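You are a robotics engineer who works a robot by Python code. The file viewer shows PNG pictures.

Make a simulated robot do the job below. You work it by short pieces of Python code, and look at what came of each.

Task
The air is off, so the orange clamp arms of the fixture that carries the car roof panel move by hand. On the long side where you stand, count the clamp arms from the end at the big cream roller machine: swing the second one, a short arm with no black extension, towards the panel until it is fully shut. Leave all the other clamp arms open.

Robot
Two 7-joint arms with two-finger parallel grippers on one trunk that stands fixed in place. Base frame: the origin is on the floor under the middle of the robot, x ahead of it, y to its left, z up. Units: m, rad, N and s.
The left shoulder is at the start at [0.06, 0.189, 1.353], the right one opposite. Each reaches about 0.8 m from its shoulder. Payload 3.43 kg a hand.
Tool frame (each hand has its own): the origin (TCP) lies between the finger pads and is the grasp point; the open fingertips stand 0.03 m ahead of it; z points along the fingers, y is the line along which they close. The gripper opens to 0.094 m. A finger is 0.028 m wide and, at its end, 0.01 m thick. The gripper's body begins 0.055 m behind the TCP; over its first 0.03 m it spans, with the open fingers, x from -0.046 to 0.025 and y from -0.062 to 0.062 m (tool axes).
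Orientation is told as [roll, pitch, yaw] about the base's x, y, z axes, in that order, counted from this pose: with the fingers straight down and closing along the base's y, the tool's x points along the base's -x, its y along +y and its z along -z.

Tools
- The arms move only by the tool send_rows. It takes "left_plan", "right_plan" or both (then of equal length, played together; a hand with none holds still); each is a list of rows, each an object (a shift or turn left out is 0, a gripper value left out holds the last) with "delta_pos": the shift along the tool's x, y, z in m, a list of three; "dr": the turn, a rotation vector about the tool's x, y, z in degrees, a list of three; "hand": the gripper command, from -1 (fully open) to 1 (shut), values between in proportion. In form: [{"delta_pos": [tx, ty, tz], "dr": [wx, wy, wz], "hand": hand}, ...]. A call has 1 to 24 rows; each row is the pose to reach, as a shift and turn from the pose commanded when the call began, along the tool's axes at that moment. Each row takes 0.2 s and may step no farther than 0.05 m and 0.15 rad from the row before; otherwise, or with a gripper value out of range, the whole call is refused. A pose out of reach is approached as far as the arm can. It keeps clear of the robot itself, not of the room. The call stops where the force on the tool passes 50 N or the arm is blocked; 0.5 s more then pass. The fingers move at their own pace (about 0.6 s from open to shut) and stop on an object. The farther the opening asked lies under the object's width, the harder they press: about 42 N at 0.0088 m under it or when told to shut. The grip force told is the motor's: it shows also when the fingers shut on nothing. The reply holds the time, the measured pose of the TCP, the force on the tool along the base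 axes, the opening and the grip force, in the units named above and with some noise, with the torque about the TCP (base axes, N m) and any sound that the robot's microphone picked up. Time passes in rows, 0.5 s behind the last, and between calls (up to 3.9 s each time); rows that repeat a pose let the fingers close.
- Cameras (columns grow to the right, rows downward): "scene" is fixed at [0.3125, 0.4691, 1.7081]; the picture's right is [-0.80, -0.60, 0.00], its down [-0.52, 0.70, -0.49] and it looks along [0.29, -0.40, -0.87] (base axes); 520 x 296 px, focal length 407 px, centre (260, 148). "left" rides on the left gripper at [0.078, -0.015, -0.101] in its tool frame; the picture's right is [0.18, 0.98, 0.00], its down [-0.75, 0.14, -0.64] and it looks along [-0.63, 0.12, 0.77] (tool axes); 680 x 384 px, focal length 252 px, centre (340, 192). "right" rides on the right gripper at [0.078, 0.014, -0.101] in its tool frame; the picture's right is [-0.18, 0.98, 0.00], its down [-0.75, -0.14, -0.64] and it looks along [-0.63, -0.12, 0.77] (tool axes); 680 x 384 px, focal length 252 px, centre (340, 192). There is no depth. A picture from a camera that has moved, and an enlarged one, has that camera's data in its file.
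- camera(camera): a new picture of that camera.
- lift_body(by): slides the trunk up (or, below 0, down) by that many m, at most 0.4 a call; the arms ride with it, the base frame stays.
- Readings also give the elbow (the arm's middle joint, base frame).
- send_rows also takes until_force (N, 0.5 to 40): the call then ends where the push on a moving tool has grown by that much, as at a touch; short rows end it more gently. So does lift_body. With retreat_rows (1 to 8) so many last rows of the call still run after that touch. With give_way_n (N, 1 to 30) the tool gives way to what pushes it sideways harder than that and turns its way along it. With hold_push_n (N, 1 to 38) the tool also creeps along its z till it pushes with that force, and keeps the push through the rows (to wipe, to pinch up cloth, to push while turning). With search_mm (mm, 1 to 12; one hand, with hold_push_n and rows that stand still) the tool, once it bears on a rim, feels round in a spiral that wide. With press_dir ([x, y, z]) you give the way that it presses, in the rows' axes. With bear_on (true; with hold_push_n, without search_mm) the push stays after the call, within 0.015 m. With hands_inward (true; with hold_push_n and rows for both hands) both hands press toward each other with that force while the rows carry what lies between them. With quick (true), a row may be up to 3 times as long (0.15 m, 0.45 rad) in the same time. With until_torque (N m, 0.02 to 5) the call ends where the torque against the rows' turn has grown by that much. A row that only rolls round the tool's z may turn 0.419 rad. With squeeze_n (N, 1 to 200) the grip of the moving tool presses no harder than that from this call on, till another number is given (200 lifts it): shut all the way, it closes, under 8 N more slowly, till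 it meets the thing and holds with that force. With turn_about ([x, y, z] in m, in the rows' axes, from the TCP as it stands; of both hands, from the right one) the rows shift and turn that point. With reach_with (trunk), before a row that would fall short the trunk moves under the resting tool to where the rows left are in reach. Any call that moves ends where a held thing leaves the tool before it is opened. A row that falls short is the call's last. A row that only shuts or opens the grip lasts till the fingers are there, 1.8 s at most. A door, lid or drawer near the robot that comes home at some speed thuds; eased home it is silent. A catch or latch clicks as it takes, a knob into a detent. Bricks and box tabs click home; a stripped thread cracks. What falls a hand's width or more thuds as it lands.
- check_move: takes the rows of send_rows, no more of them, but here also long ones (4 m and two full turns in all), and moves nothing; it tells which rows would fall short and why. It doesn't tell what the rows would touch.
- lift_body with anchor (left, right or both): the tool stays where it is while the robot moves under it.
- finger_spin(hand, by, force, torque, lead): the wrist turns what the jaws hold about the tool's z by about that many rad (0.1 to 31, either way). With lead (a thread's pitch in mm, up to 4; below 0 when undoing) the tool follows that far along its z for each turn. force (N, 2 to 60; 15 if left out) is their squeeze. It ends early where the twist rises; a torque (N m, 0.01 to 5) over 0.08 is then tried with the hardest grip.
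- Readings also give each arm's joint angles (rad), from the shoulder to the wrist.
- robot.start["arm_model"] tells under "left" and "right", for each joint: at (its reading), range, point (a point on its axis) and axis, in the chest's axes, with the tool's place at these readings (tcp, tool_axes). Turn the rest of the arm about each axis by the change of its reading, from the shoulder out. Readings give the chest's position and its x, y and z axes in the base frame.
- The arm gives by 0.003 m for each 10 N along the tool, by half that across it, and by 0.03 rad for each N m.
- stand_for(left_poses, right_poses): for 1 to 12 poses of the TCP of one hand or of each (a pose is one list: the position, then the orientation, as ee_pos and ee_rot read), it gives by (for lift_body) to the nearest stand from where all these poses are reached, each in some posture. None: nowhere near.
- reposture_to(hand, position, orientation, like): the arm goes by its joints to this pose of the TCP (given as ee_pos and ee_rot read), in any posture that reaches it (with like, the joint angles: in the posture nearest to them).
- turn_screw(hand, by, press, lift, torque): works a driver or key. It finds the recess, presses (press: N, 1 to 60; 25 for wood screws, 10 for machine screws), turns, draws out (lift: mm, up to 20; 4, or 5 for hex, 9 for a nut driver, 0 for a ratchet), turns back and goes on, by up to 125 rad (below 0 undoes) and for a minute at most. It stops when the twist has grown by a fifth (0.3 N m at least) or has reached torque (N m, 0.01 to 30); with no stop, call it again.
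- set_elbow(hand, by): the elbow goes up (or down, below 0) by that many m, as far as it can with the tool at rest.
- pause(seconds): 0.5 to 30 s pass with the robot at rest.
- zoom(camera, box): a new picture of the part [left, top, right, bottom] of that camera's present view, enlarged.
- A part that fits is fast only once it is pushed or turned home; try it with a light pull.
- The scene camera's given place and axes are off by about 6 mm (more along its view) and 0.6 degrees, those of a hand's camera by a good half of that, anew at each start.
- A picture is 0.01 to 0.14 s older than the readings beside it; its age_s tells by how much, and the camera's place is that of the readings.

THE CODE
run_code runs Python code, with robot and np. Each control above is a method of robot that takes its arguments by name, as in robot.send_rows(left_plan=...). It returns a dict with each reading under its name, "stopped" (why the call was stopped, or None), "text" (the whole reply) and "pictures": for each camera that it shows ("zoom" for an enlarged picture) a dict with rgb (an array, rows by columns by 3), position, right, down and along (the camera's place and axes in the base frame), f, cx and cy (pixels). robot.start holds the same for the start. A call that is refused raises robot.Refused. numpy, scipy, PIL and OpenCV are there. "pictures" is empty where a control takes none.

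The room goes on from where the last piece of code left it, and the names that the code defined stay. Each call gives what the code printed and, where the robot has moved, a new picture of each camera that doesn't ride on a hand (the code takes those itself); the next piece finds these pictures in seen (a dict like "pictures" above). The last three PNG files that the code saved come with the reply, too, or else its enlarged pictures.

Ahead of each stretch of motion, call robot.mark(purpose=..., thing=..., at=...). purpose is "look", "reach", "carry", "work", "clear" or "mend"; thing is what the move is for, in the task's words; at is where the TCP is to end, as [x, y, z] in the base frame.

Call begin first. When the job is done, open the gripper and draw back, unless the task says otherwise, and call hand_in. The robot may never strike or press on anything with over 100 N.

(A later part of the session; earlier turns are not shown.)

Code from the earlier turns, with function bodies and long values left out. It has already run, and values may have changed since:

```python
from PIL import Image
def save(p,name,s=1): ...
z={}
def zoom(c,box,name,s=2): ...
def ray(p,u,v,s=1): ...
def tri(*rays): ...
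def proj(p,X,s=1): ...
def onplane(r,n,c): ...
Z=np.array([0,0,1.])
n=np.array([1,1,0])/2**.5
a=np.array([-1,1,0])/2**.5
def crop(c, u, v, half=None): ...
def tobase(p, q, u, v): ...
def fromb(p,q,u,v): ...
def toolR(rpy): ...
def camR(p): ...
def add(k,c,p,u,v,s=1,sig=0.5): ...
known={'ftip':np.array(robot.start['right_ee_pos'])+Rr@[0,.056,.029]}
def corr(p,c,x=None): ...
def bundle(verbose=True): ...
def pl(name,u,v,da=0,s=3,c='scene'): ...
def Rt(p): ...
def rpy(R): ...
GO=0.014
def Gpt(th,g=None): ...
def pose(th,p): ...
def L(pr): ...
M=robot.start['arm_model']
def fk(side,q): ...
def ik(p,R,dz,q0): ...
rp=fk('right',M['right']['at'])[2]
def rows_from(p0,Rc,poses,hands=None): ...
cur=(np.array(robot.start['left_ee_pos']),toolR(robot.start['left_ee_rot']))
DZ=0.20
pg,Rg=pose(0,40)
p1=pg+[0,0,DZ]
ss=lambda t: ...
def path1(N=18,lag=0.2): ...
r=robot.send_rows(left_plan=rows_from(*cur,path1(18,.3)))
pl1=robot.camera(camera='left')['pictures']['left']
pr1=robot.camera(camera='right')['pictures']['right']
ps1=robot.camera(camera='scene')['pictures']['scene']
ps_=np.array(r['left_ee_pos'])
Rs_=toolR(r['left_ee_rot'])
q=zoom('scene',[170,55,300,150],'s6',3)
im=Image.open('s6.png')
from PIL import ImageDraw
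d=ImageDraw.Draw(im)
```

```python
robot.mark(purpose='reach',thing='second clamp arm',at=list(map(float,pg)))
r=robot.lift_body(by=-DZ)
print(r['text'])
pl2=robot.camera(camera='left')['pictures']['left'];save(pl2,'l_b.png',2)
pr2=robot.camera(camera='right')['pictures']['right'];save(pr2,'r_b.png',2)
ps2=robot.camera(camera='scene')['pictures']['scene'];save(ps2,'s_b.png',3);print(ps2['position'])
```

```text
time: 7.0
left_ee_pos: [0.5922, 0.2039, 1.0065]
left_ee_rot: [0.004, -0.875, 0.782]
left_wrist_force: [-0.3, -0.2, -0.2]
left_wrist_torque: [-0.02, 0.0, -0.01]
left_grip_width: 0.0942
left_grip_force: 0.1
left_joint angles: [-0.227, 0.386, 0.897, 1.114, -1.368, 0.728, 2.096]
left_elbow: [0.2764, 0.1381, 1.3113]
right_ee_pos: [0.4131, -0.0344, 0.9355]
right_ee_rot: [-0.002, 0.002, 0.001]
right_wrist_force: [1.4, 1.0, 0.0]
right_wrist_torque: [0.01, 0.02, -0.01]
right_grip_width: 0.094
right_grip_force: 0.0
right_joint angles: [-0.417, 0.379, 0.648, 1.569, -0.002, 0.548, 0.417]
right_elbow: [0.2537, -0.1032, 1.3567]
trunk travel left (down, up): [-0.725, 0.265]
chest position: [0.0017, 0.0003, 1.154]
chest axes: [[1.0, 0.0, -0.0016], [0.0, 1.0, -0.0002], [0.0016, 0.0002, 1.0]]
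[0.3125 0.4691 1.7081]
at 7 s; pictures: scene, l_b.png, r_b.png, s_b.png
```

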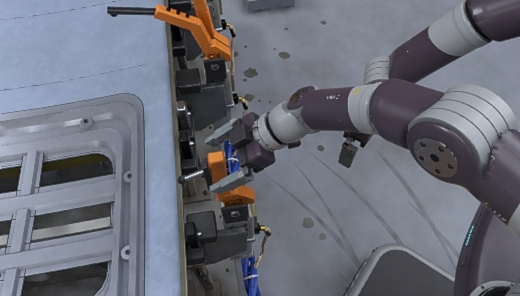

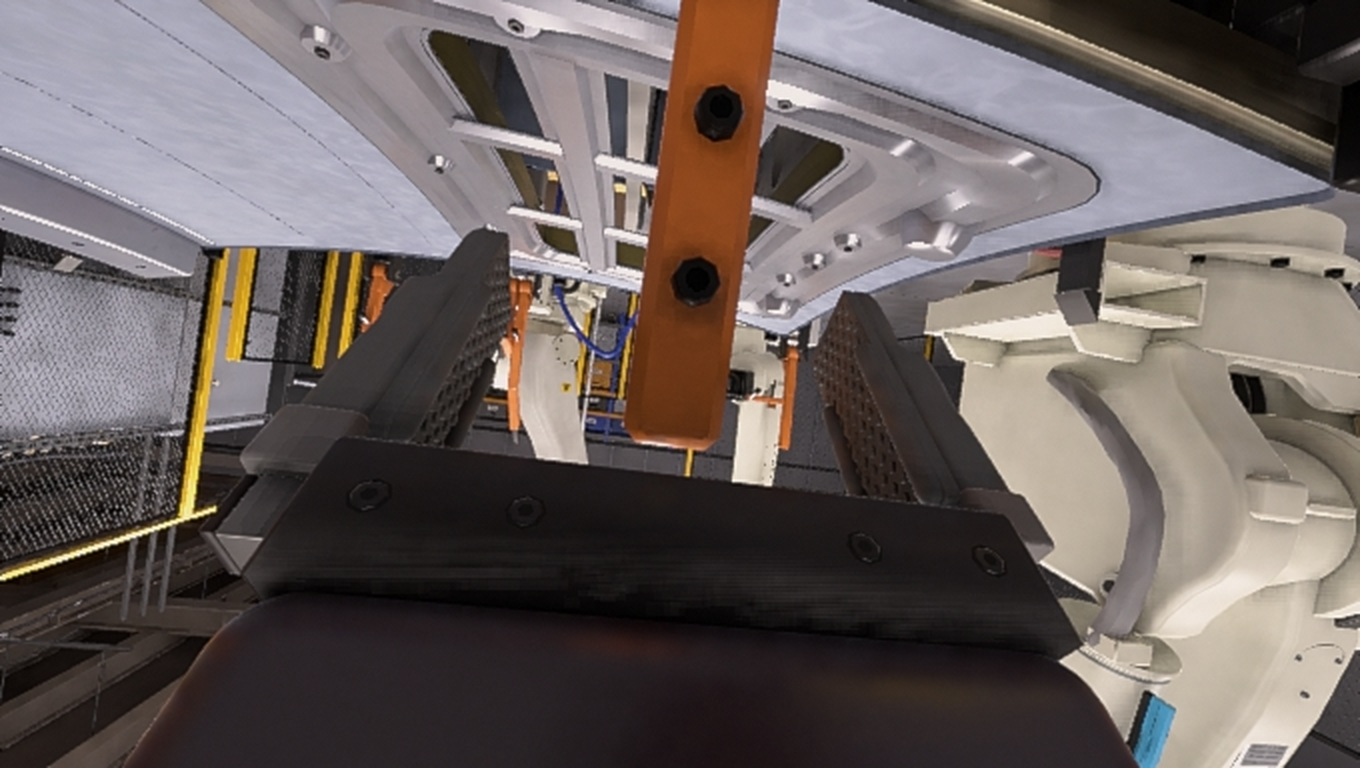

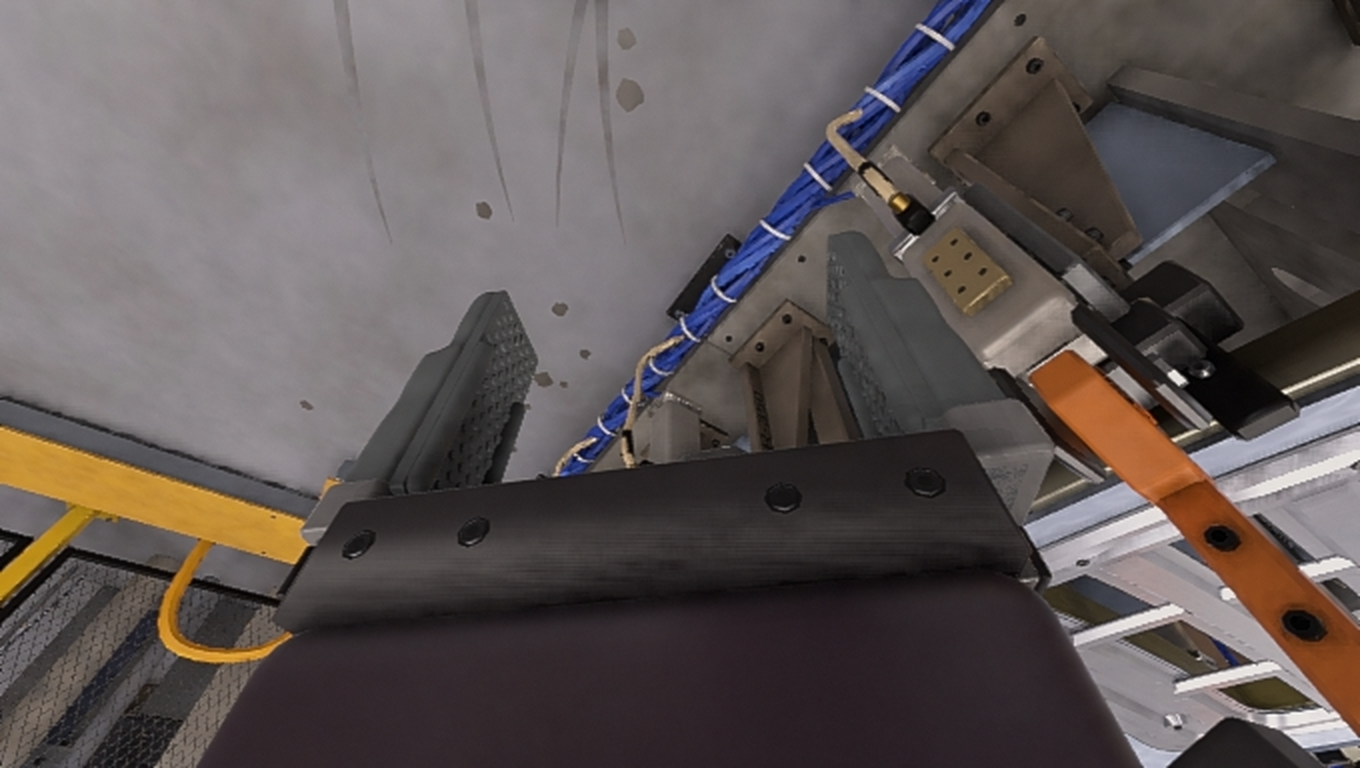

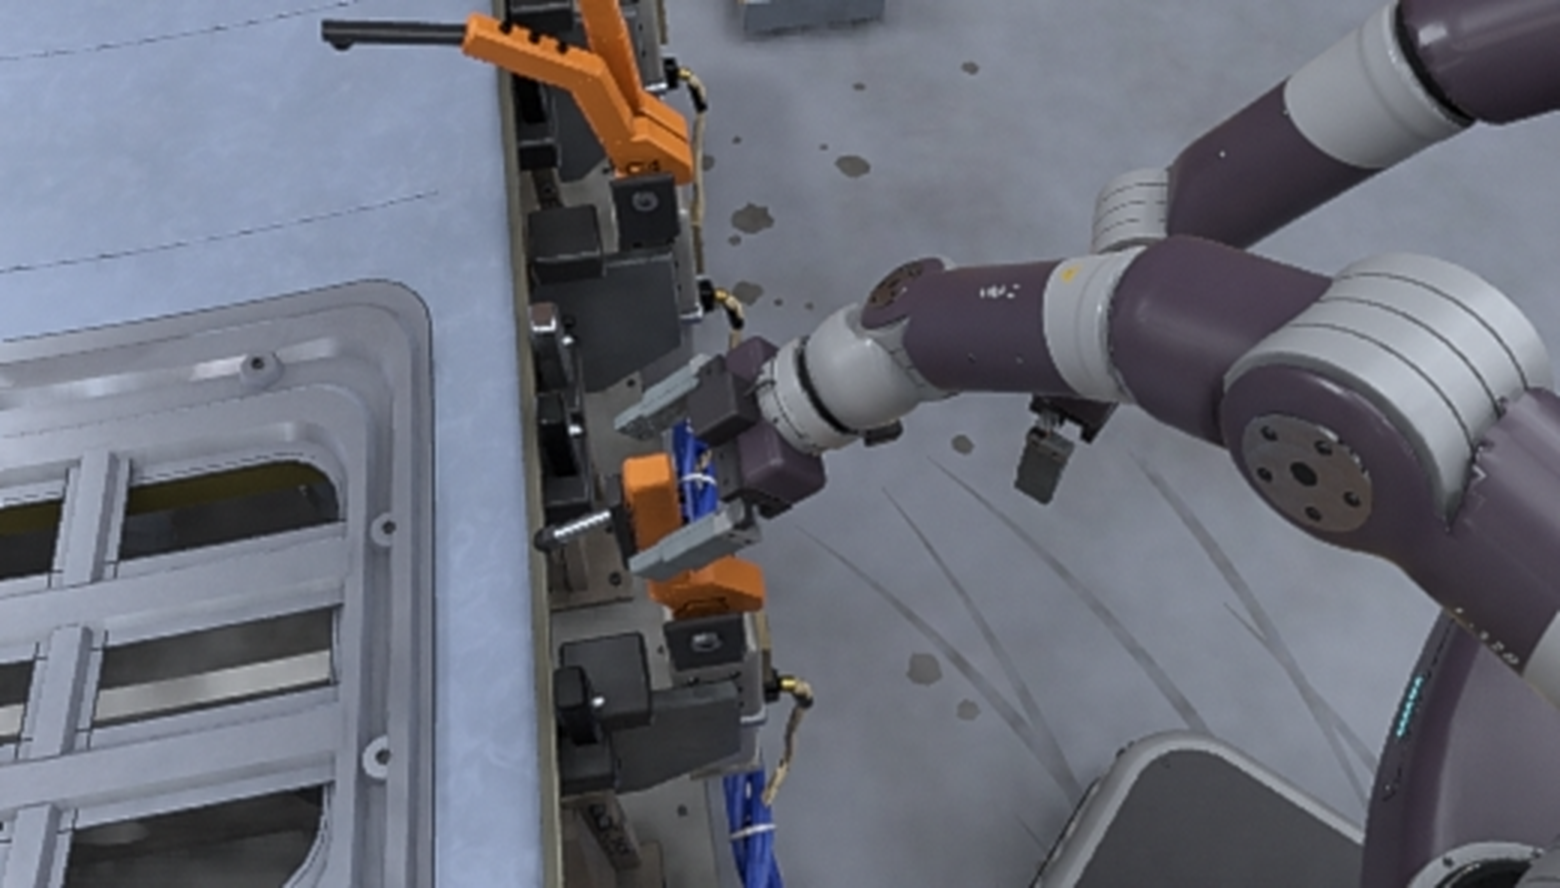

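```python
add('b1','left',pl2,696,281,2,.7);add('b2','left',pl2,718,110,2,.7)
add('b2','right',pr2,1302,624,2,.8);add('b3','right',pr2,1220,537,2,.8);add('piv','right',pr2,1177,378,2,1);add('screw','right',pr2,1202,369,2,.7);add('blocktop','right',pr2,1267,420,2,1)
add('rivet','left',pl2,785,105,2,.7)
for k,uv in dict(flA=(484,210),flB=(560,309),flG=(629,95),flH=(626,38),flF=(306,405)).items(): add(k,'right',pr2,*uv,2,.6)
add('flG','scene',ps2,923,668,3,.6);add('flH','scene',ps2,967,710,3,.6)
add('riv2','scene',ps2,388,527,3,.6);add('riv2','left',pl2,516,26,2,.7);add('riv2','right',pr2,1082,563,2,.7)
known['lt1']=ps_+Rs_@[-.014,-.047,.03];add('lt1','scene',z['s6'],358,232,3,.8)
known['lt2']=ps_+Rs_@[-.014,.047,.03];add('lt2','scene',z['s6'],404,707,3,.8)
X=bundle()
for p_,uv in [(pl1,(680,245)),(pl1,(680,275))]:
    o,d=ray(corr(p_,'left'),*uv,2);Y=onplane((o,d),Z,.83 if uv[1]==245 else .93);print(Y,np.degrees(np.arctan2(Y[1]-X['b2'][1],Y[0]-X['b2'][0])))
for uv in [(634,380),(727,390),(674,40),(772,50)]:
    Y=onplane(ray(corr(pl2,'left'),*uv,2),n,.563);print(Y@a,Y[2])
print(np.array(r['left_ee_pos'])@a, np.array(r['left_ee_pos'])@n)
zoom('right',[500,140,660,250],'r4',2)
```

```text
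scene [ 0.0002 -0.0012  0.0118  0.0105  0.0045  0.0098]
left [ 0.0032 -0.0009 -0.0008 -0.0034 -0.0011 -0.0007]
right [-0.0003 -0.0009 -0.0038 -0.0092 -0.001  -0.0051]
b1 [0.5874 0.1987 0.9839] n 0.5559 a -0.2749 sd [0.0014 0.0015 0.0017]
b2 [0.5879 0.1983 0.9418] n 0.5559 a -0.2755 sd [0.0015 0.0015 0.0019]
b3 [0.588  0.1978 0.9004] n 0.5557 a -0.2759 sd [0.0017 0.0016 0.002 ]
blocktop [0.626  0.3126 0.804 ] n 0.6637 a -0.2216 sd [0.0018 0.002  0.0025]
piv [0.5611 0.2237 0.8179] n 0.5549 a -0.2385 sd [0.0026 0.0027 0.0031]
riv2 [0.8529 0.2891 0.7724] n 0.8075 a -0.3987 sd [0.0024 0.002  0.0027]
rivet [0.7091 0.4315 0.7885] n 0.8065 a -0.1963 sd [0.0015 0.0019 0.0026]
screw [0.6146 0.2998 0.7612] n 0.6466 a -0.2225 sd [0.0016 0.0018 0.0023]
tip [0.6013 0.2128 1.0255] n 0.5757 a -0.2747 sd [0.0016 0.0015 0.0021]
rms 0.465458613001025 [('flG', 'left', array([0.3, 2.1]))]
[1.4025 1.1517 0.83  ] 49.48950052629908
[1.3381 1.0925 0.93  ] 50.00283054518548
-0.28635246368922374 1.0099566993733704
-0.2620458500978664 1.0091519932209754
-0.2883980400988966 0.922618604788457
-0.2628440659869432 0.91960924698855
-0.27456956313473635 0.5629277085026104
r4 (384, 680, 3) 877.8 -497.8 181.5
at 7 s; pictures: r4.png
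```

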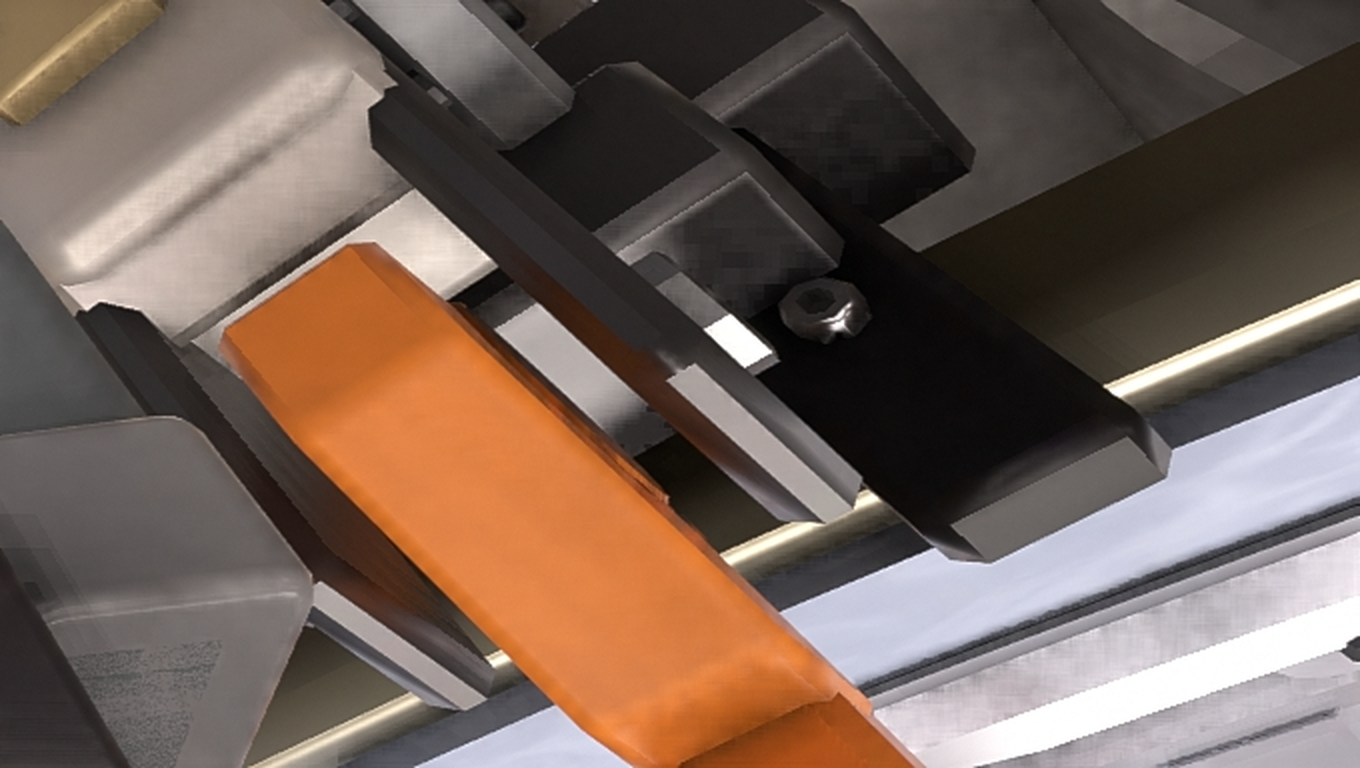

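```python
q=corr(z['r4'],'right')
print(tri(ray(q,718,304,2),ray(corr(z['s2'],'scene'),896,775,3)))
for uv in [(718,304),(645,262),(770,355)]:
    Y=onplane(ray(q,*uv,2),n,.555);print(Y@a,Y[2])
for e in [((668,380),(822,520)),((695,366),(853,505)),((320,582),(490,698))]:
    e1,e2=[onplane(ray(q,*uv,2),Z,.84) for uv in e];print(e1@n,e2@n,e1@a,e2@a,np.degrees(np.arctan2(*(e2-e1)[1::-1])))
a0=-0.275
for k,(u,v,da) in dict(pin_tip=(255,392,0),pin_c=(300,392,0),pin_base=(540,305,0)).items(): print(k,pl('s2',u,v,da))
```

```text
(array([0.56  , 0.2251, 0.8104]), [3.288863489669819e-05, 3.288863489673949e-05])
-0.23677333296116634 0.8104939532726332
-0.2389296544871348 0.7967420451471652
-0.23749023288630108 0.8227967957619862
0.52133575831893 0.5729565000503706 -0.24912449566241548 -0.24920815119369882 44.90714769841182
0.5216568609514088 0.5731844680552421 -0.24556566137212674 -0.24493636762854185 45.69970420082308
0.5217478056717284 0.5750827808376886 -0.3026593897898874 -0.3020422289000684 45.66296339402747
pin_tip [0.661  0.9505]
pin_c [0.6532 0.9479]
pin_base [0.6065 0.9688]
at 7 s; pictures: none, as the robot has not moved
```

```python
robot.mark(purpose='reach',thing='second clamp arm',at=list(map(float,r['left_ee_pos'])))
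r=robot.send_rows(left_plan=[{'hand':1.0}],squeeze_n=25)
print(r['text'])
save(robot.camera(camera='left')['pictures']['left'],'l_c.png',2)
_=zoom('scene',[160,120,300,225],'s7',3)
```

```text
time: 9.6
left_ee_pos: [0.5919, 0.2052, 1.0061]
left_ee_rot: [-0.002, -0.873, 0.786]
left_wrist_force: [-2.2, 2.7, 0.6]
left_mean force: [-0.32, 0.34, 0.05]
left_wrist_torque: [-0.06, -0.01, -0.02]
left_grip_width: 0.0294
left_grip_force: 25.0
left_joint angles: [-0.223, 0.382, 0.901, 1.115, -1.368, 0.724, 2.098]
left_elbow: [0.2741, 0.1395, 1.3138]
right_ee_pos: [0.4132, -0.034, 0.935]
right_ee_rot: [-0.002, 0.002, -0.001]
right_wrist_force: [0.7, -1.1, -0.4]
right_mean force: [-0.07, -0.01, 0.11]
right_wrist_torque: [-0.02, -0.07, -0.02]
right_grip_width: 0.094
right_grip_force: 0.1
right_joint angles: [-0.415, 0.382, 0.648, 1.567, -0.002, 0.548, 0.417]
right_elbow: [0.2539, -0.1045, 1.3524]
left joints allow a turn about the tool's z of: [5.236, -1.396]
trunk travel left (down, up): [-0.725, 0.265]
chest position: [0.0014, 0.0015, 1.155]
chest axes: [[1.0, 0.0002, -0.0013], [-0.0002, 1.0, -0.0007], [0.0013, 0.0007, 1.0]]
s7 (296, 520, 3) 1146.3 344.6 78.9
at 10 s; pictures: scene, l_c.png, s7.png
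```

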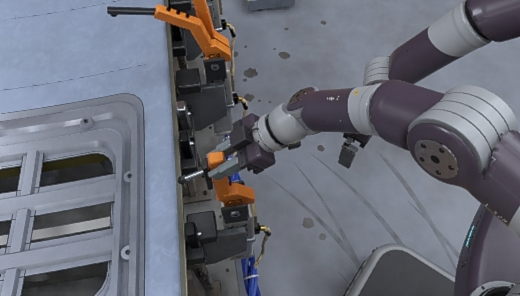

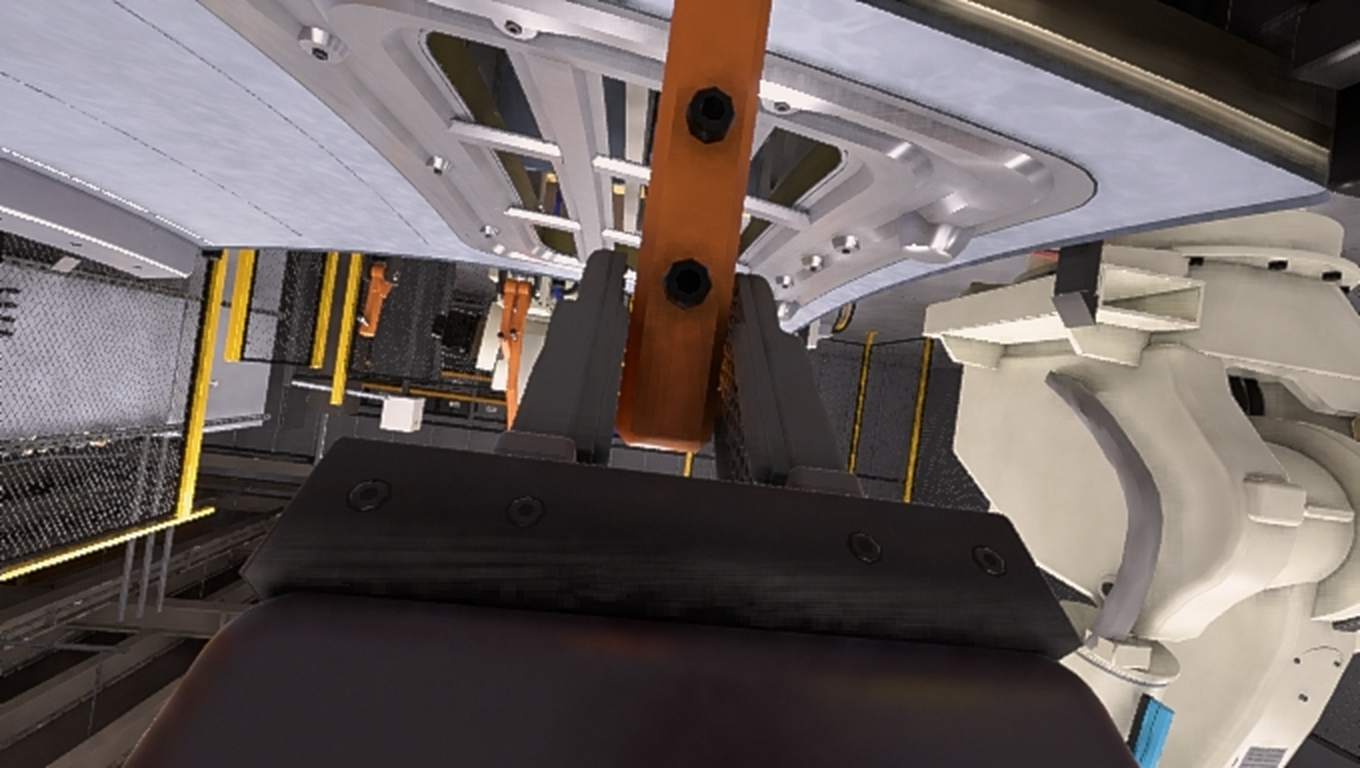

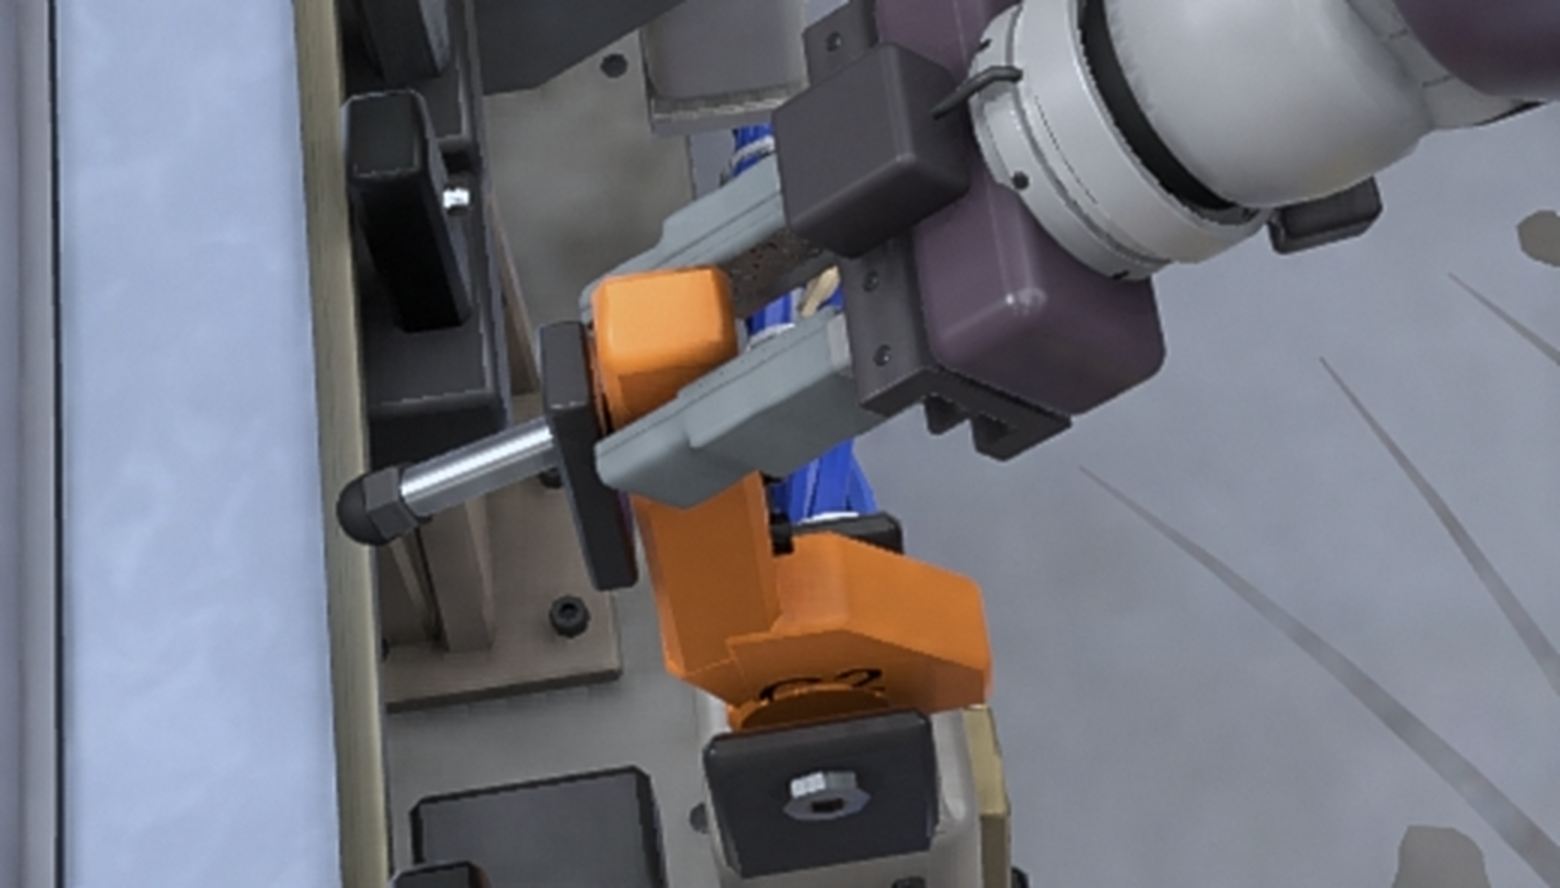

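```python
piv=np.array([0.555,0.8105])
pc=np.array([0.5920,0.2047,1.0062]);Rc=Rt(40)
G=pc+GO*Rc[:,2];a0=G@a;g0=np.array([G@n,G[2]])-piv;print(g0,a0)
pit=lambda th:40+min(th,66)*0.2
ths=[45*(0.5*ss(t)+0.5*t) for t in np.arange(1,17)/16]
ps=[pose(t,pit(t)) for t in ths]
rows=rows_from(pc,Rc,ps)
print(robot.check_move(left_plan=rows)['text'])
robot.mark(purpose='work',thing='second clamp arm',at=list(map(float,ps[-1][0])))
r=robot.send_rows(left_plan=rows)
print(r['text']);print('aim',ps[-1][0],rpy(ps[-1][1]))
def FT(r,th):
    F=np.array(r.get('left_mean force',r['left_wrist_force']));t=np.radians(th)
    rad=np.sin(t)*n+np.cos(t)*Z;tan=np.cos(t)*n-np.sin(t)*Z
    print('F radial %.1f tangent %.1f side %.1f, torque about axis %.2f'%(F@rad,F@tan,F@a,np.array(r['left_wrist_torque'])@a))
FT(r,45+5.7)
pl3=robot.camera(camera='left')['pictures']['left'];save(pl3,'l_d.png',2)
_=zoom('scene',[110,130,285,230],'s8',3)
_=zoom('right',[440,130,680,300],'r5',2)
```

```text
[0.0191 0.1867] -0.27386245635354983
every row is in reach
time: 13.2
left_ee_pos: [0.6821, 0.2952, 0.9486]
left_ee_rot: [0.001, -0.716, 0.788]
left_wrist_force: [-5.7, 4.5, 16.2]
left_wrist_torque: [-0.16, 0.24, 0.0]
left_grip_width: 0.0296
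left_grip_force: 25.7
left_joint angles: [0.021, 0.948, 0.456, 0.819, -0.967, 0.585, 1.506]
left_elbow: [0.3526, 0.1963, 1.2376]
right_ee_pos: [0.4097, -0.0343, 0.9352]
right_ee_rot: [-0.002, 0.0, -0.001]
right_wrist_force: [0.2, 0.3, 0.5]
right_wrist_torque: [-0.02, -0.02, -0.03]
right_grip_width: 0.094
right_grip_force: 0.0
right_joint angles: [-0.415, 0.384, 0.646, 1.564, -0.002, 0.548, 0.415]
right_elbow: [0.2539, -0.1045, 1.3524]
left joints allow a turn about the tool's z of: [4.538, -1.745]
trunk travel left (down, up): [-0.725, 0.265]
chest position: [0.0008, -0.0002, 1.1545]
chest axes: [[1.0, 0.0001, 0.0005], [-0.0001, 1.0, -0.0004], [-0.0005, 0.0004, 1.0]]
aim [0.6825 0.2952 0.9396] [ 0.     -0.7156  0.7854]
F radial 9.6 tangent -13.1 side 7.2, torque about axis 0.28
s8 (296, 520, 3) 1203.6 445.0 53.3
r5 (384, 680, 3) 568.0 -88.0 140.0
at 13 s; pictures: scene, l_d.png, s8.png, r5.png
```

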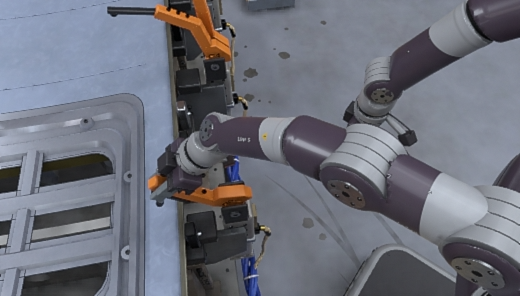

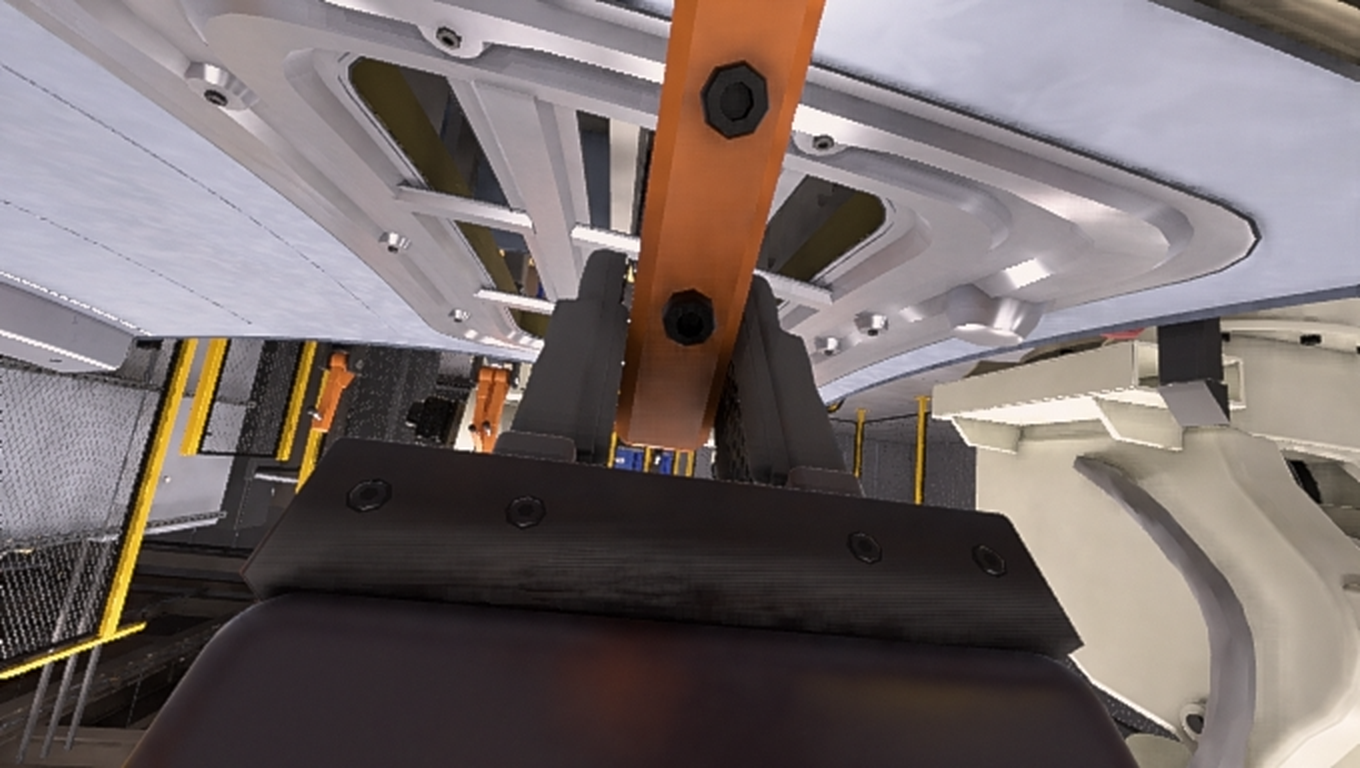

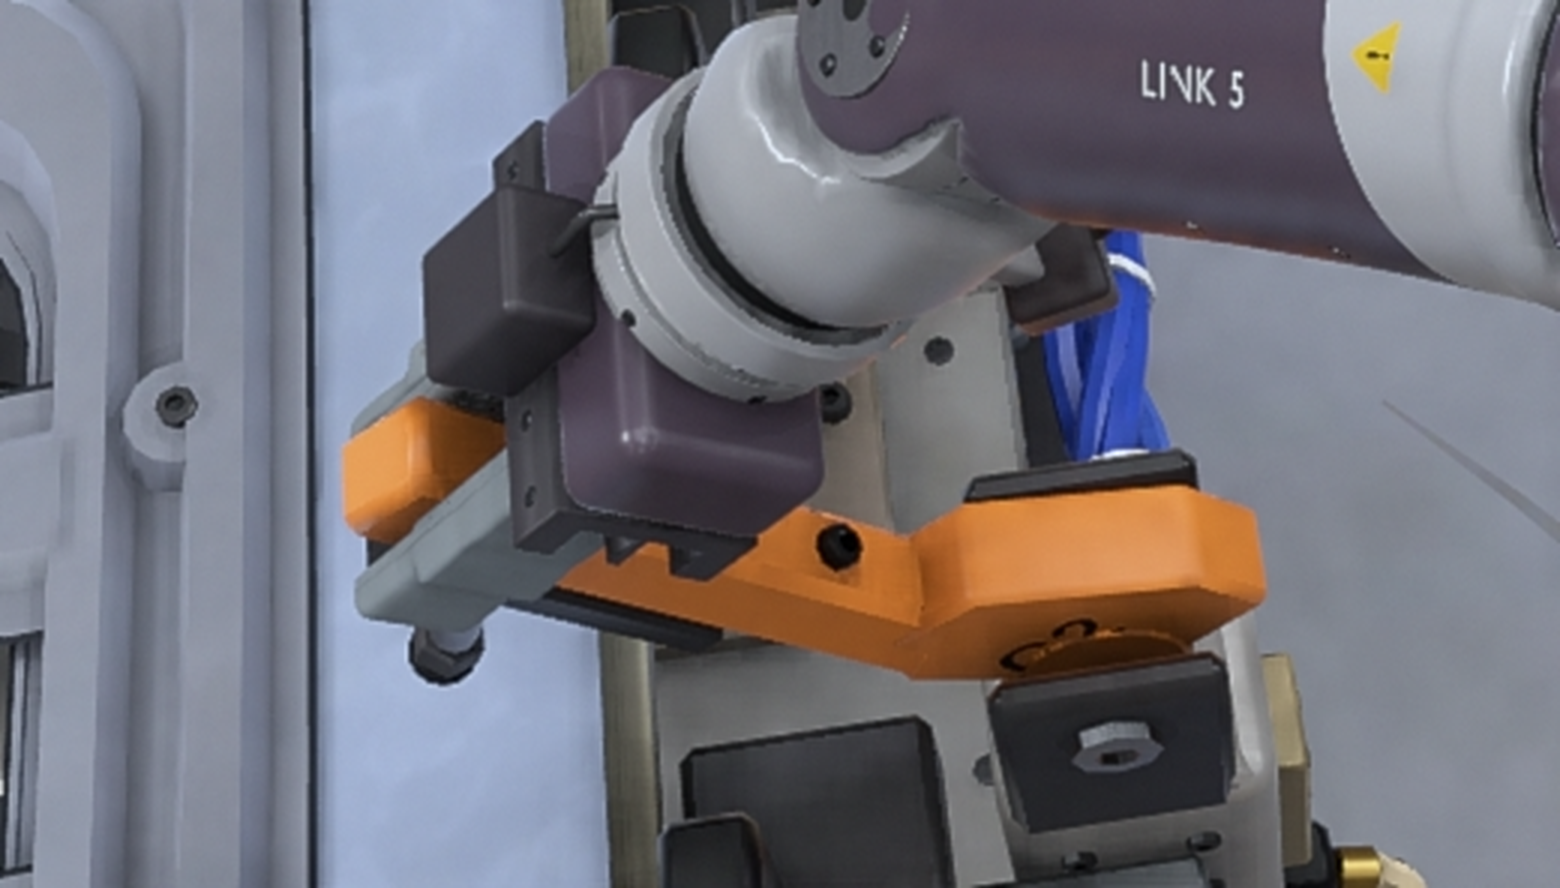

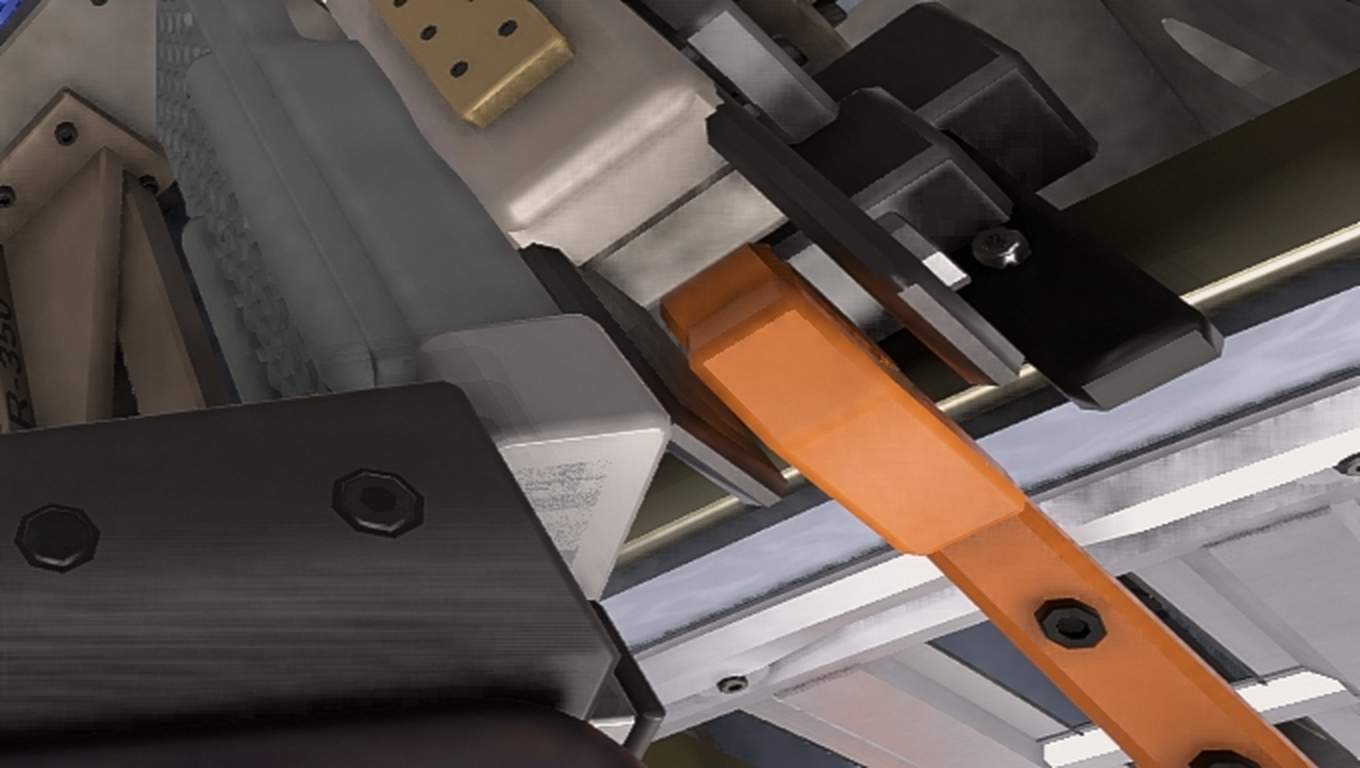

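```python
def arm_angle(p,uvs):
    out=[]
    for rr,uv in zip([0.1735,0.1313],uvs):
        o,d=ray(corr(p,'left'),*uv,2);o2=np.array([o@n,o[2]])-piv;d2=np.array([d@n,d[2]]);d2/=np.linalg.norm(d2)
        b=o2@d2;disc=b*b-(o2@o2-rr*rr);t=-b+np.sqrt(disc);Y=o2+t*d2;out.append(np.degrees(np.arctan2(Y[0],Y[1])))
    return out
print('angle',arm_angle(pl3,[(688,318),(735,100)]))
pc,Rc=ps[-1]   # commanded pose
pm=np.array(r['left_ee_pos']);Gm=pm+GO*toolR(r['left_ee_rot'])[:,2];rel=np.array([Gm@n,Gm[2]])-piv;print(rel,np.linalg.norm(rel),Gm@a)
gA=g0.copy();aA=a0
ps2_=[]
for i,t in enumerate(np.arange(46.5,73,1.5)):
    w=min(1,(i+1)/4)
    g0=gA*(1+w*0.003/0.1877);a0=aA+w*0.0012
    ps2_.append(pose(t,pit(t)))
rows=rows_from(pc,Rc,ps2_)
print(robot.check_move(left_plan=rows)['text'])
robot.mark(purpose='work',thing='second clamp arm',at=list(map(float,pose(62,pit(62))[0])))
r=robot.send_rows(left_plan=rows,until_force=14)
print(r['text'])
pm=np.array(r['left_ee_pos']);Gm=pm+GO*toolR(r['left_ee_rot'])[:,2];rel=np.array([Gm@n,Gm[2]])-piv;ang=np.degrees(np.arctan2(*rel));print(rel,np.linalg.norm(rel),ang-5.84,Gm@a)
FT(r,ang)
pl4=robot.camera(camera='left')['pictures']['left'];save(pl4,'l_e.png',2)
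_=zoom('scene',[110,140,285,240],'s9',3)
_=zoom('right',[440,130,680,300],'r6',2)
```

```text
angle [np.float64(42.034952284262424), np.float64(47.44613864857583)]
[0.1452 0.1275] 0.19329227709876315 -0.2735417049053727
every row is in reach
time: 17.4
left_ee_pos: [0.7119, 0.3253, 0.8772]
left_ee_rot: [0.0, -0.644, 0.786]
left_wrist_force: [-8.8, -1.9, -1.8]
left_wrist_torque: [0.13, -0.21, 0.08]
left_grip_width: 0.0296
left_grip_force: 25.1
left_joint angles: [0.087, 1.388, 0.162, 0.56, -0.712, 0.635, 1.199]
left_elbow: [0.3726, 0.2156, 1.1504]
right_ee_pos: [0.4121, -0.033, 0.9346]
right_ee_rot: [-0.002, 0.002, -0.001]
right_wrist_force: [0.5, -0.7, -0.3]
right_wrist_torque: [-0.02, -0.02, 0.01]
right_grip_width: 0.094
right_grip_force: 0.0
right_joint angles: [-0.417, 0.38, 0.646, 1.566, -0.002, 0.55, 0.417]
right_elbow: [0.2542, -0.1046, 1.354]
left joints allow a turn about the tool's z of: [4.189, -1.92]
trunk travel left (down, up): [-0.727, 0.263]
chest position: [0.002, 0.0002, 1.1543]
chest axes: [[1.0, -0.0002, -0.0014], [0.0002, 1.0, -0.0007], [0.0014, 0.0007, 1.0]]
stopped in row 18 (left hand): the force on the tool changed by as much as was asked; the commanded pose now lies on the row's line, as far along as the tool got
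[0.1868 0.0555] 0.1948876833137125 67.61305083460823 -0.2733624228173814
F radial -7.8 tangent -0.4 side 4.9, torque about axis -0.24
s9 (296, 520, 3) 1203.6 445.0 23.7
r6 (384, 680, 3) 568.0 -88.0 140.0
at 17 s; pictures: scene, l_e.png, s9.png, r6.png
```

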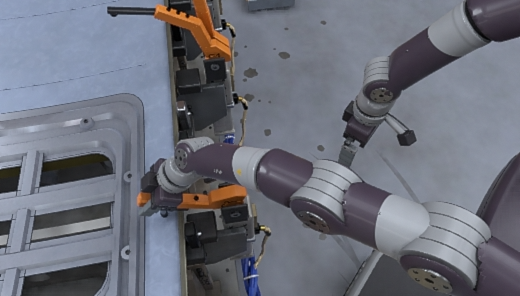

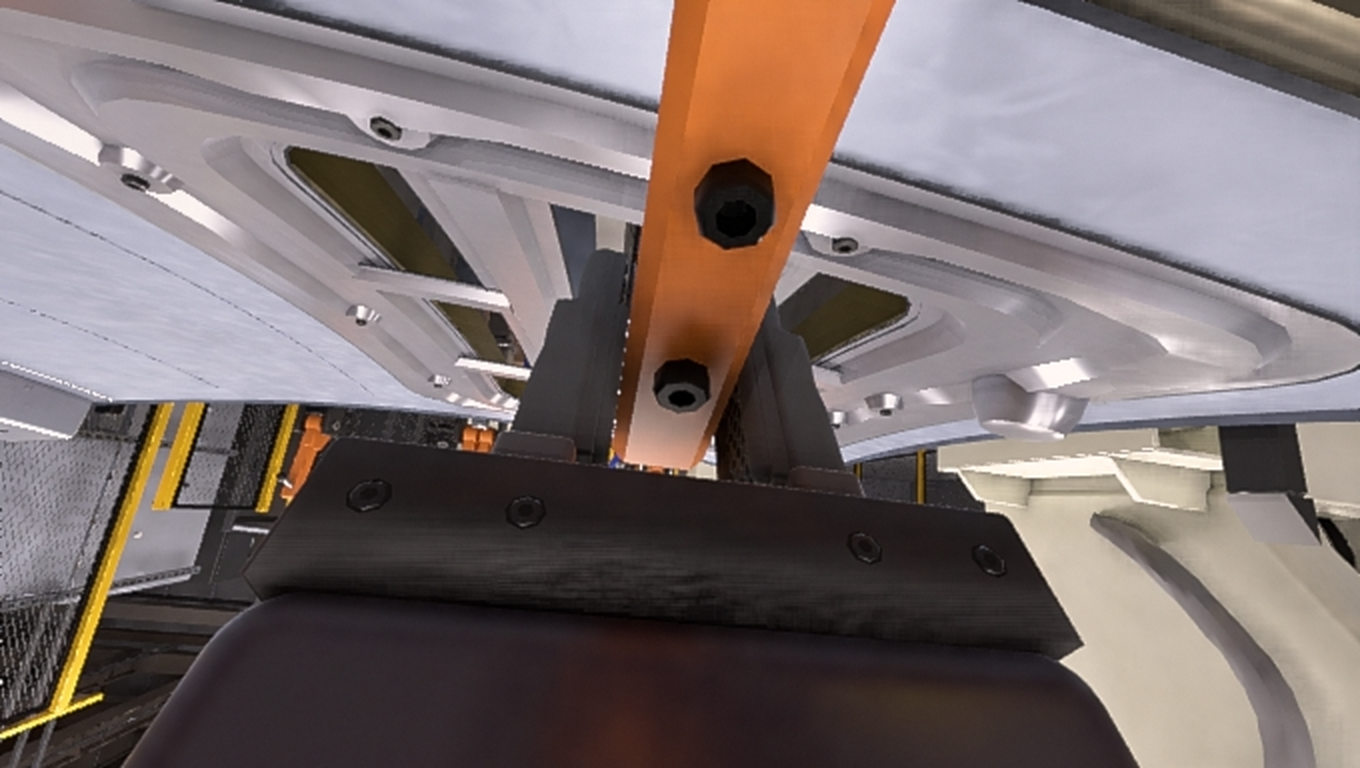

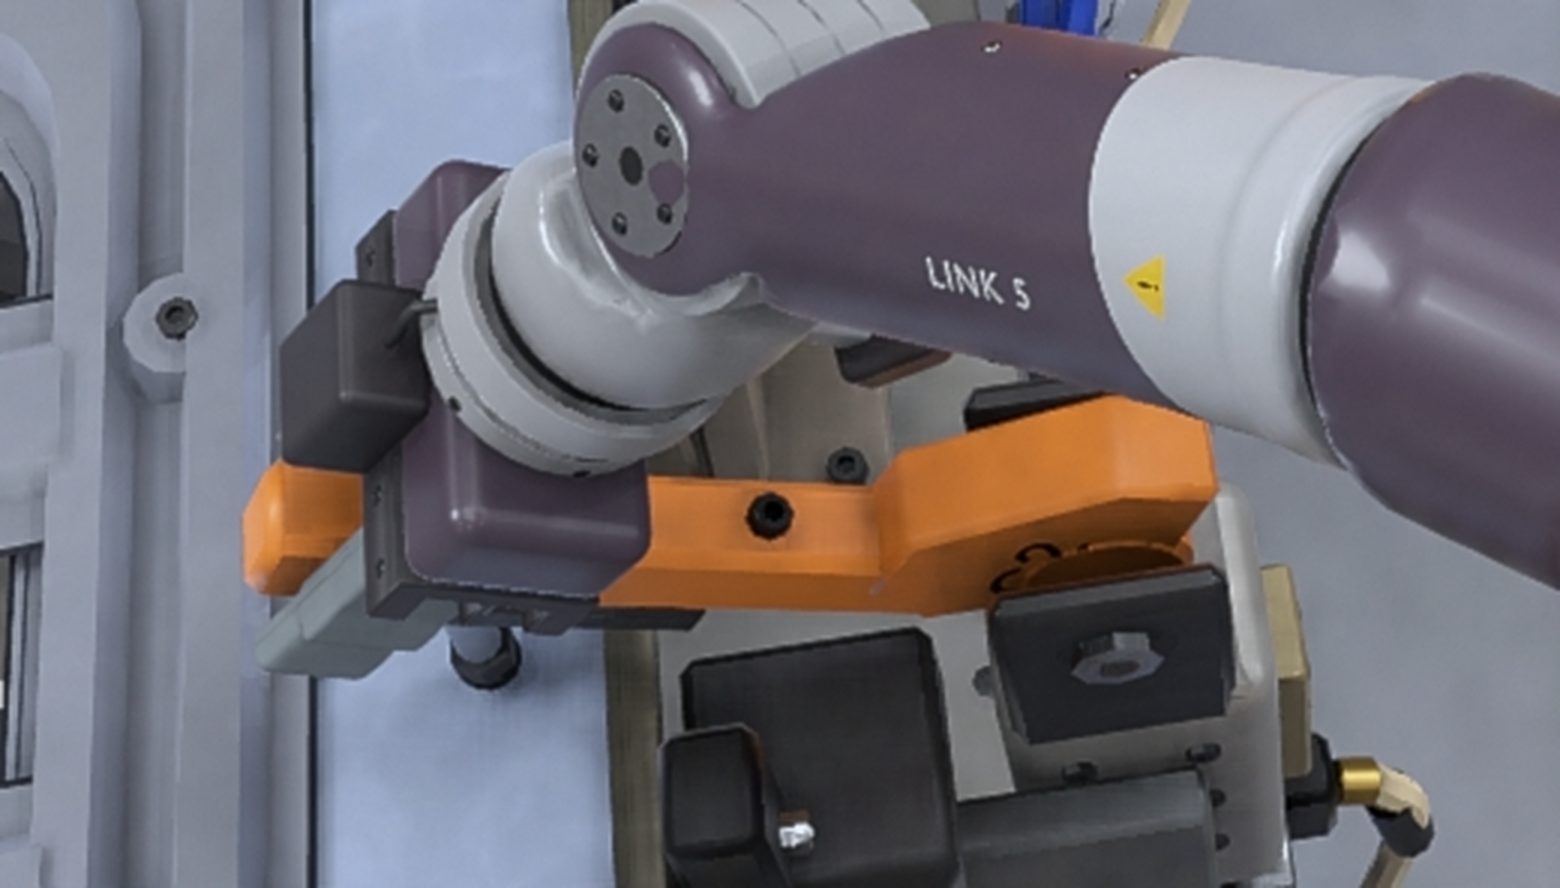

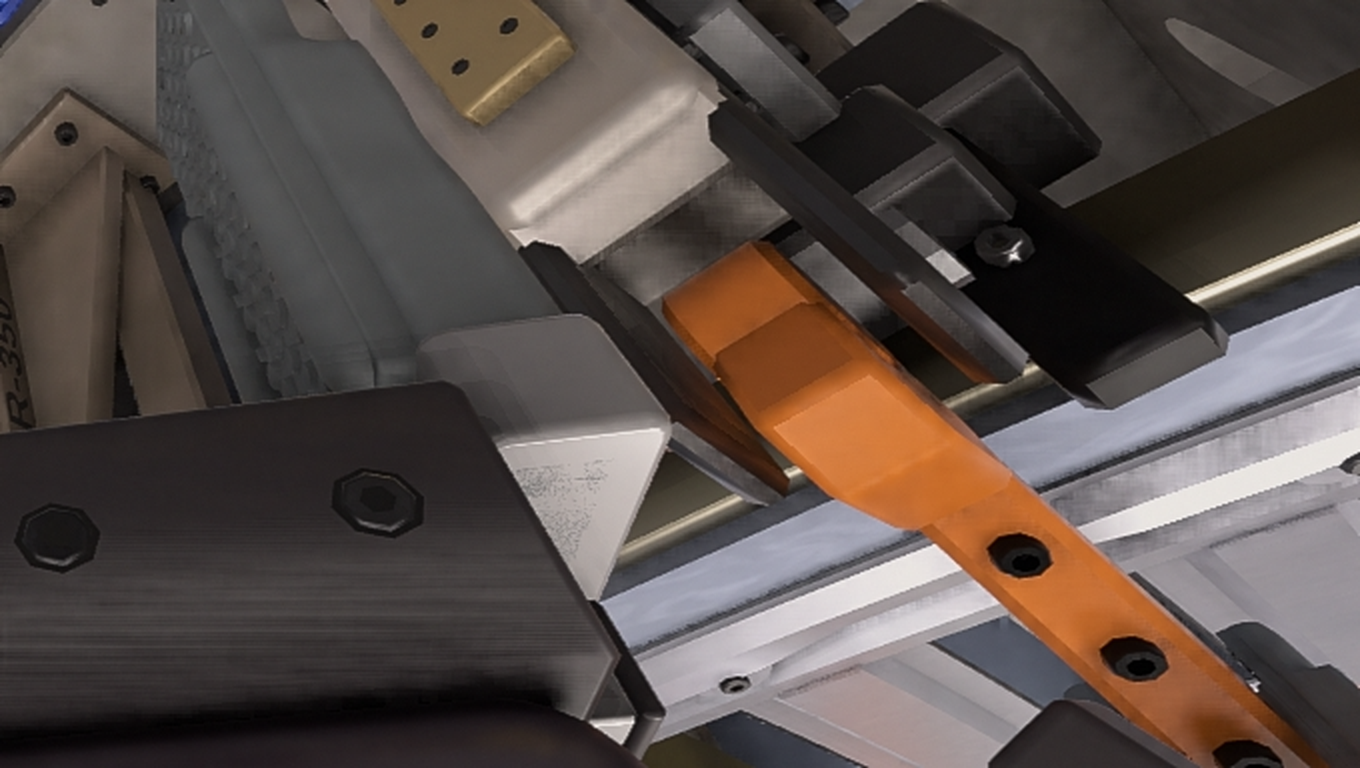

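```python
a0=-0.2745
def rel2(Y): v=np.array([Y@n,Y[2]])-piv;return np.round(v,4),round(float(np.linalg.norm(v)),4),round(float(np.degrees(np.arctan2(*v))),1)
print('b3 open',rel2(X['b3']),'b2 open',rel2(X['b2']))
Y,e=tri(ray(corr(z['s9'],'scene'),772,513,3),ray(corr(z['r6'],'right'),1020,556,2));print('b3 now',rel2(Y),Y@a,e)
Y,e=tri(ray(corr(z['s8'],'scene'),842,546,3),ray(corr(z['r5'],'right'),1071,624,2));print('b3 mid',rel2(Y),Y@a,e)
Y,e=tri(ray(corr(pl4,'left'),735,207,2),ray(corr(z['r6'],'right'),1134,660,2));print('b2 now',rel2(Y),Y@a,e)
for da in [-.004,0,.004,.008]:
    print(da,[rel2(onplane(ray(corr(z[nm],'scene'),u,v,3),a,a0+da)) for nm,u,v in [('s2',292,392),('s8',443,657),('s9',486,661)]])
# panel surface: outer edge and the sunroof frame's border
def edge(pA,cA,e,pB,cB,uvs,sA,sB):
    q=corr(pA,cA);r1=ray(q,*e[0],sA);r2=ray(q,*e[1],sA);N=np.cross(r1[1],r2[1])
    for uv in uvs:
        Y=onplane(ray(corr(pB,cB),*uv,sB),N,N@r1[0]);print('  n %.4f a %.4f z %.4f'%(Y@n,Y@a,Y[2]))
edge(z['r6'],'right',[(610,595),(1355,345)],z['s9'],'scene',[(603,640),(610,860)],2,3)
edge(z['r6'],'right',[(640,655),(1355,380)],z['s9'],'scene',[(312,680),(313,860)],2,3)
edge(pl4,'left',[(335,8),(1000,205)],z['s9'],'scene',[(312,680),(313,860)],2,3)
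_=zoom('scene',[135,195,195,229],'s10',2)
```

```text
b3 open (array([0.0007, 0.0899]), 0.0899, 0.4) b2 open (array([0.0009, 0.1313]), 0.1313, 0.4)
b3 now (array([0.0812, 0.0383]), 0.0898, 64.7) -0.27554159756073815 [0.0006099848317383895, 0.0006099848317384495]
b3 mid (array([0.0601, 0.068 ]), 0.0908, 41.5) -0.27542093439806814 [0.00033236462282183813, 0.00033236462282184486]
b2 now (array([0.1158, 0.0576]), 0.1294, 63.6) -0.2747726380150324 [0.0001252198857452029, 0.0001252198857451321]
-0.004 [(array([0.1005, 0.131 ]), 0.1651, 37.5), (array([0.1662, 0.0289]), 0.1687, 80.1), (array([ 0.1685, -0.0359]), 0.1723, 102.0)]
0 [(array([0.0995, 0.1389]), 0.1708, 35.6), (array([0.1644, 0.0379]), 0.1687, 77.0), (array([ 0.1667, -0.0263]), 0.1688, 99.0)]
0.004 [(array([0.0984, 0.1468]), 0.1767, 33.8), (array([0.1627, 0.0468]), 0.1693, 73.9), (array([ 0.1649, -0.0166]), 0.1657, 95.7)]
0.008 [(array([0.0973, 0.1547]), 0.1828, 32.2), (array([0.1609, 0.0558]), 0.1703, 70.9), (array([ 0.1631, -0.0069]), 0.1632, 92.4)]
  n 0.6886 a -0.2705 z 0.7964
  n 0.6888 a -0.2068 z 0.8063
  n 0.7707 a -0.2817 z 0.7716
  n 0.7704 a -0.2298 z 0.7756
  n 0.7728 a -0.2854 z 0.7626
  n 0.7721 a -0.2324 z 0.7686
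s10 (296, 520, 3) 3524.1 1083.3 -406.7
at 17 s; pictures: s10.png
```

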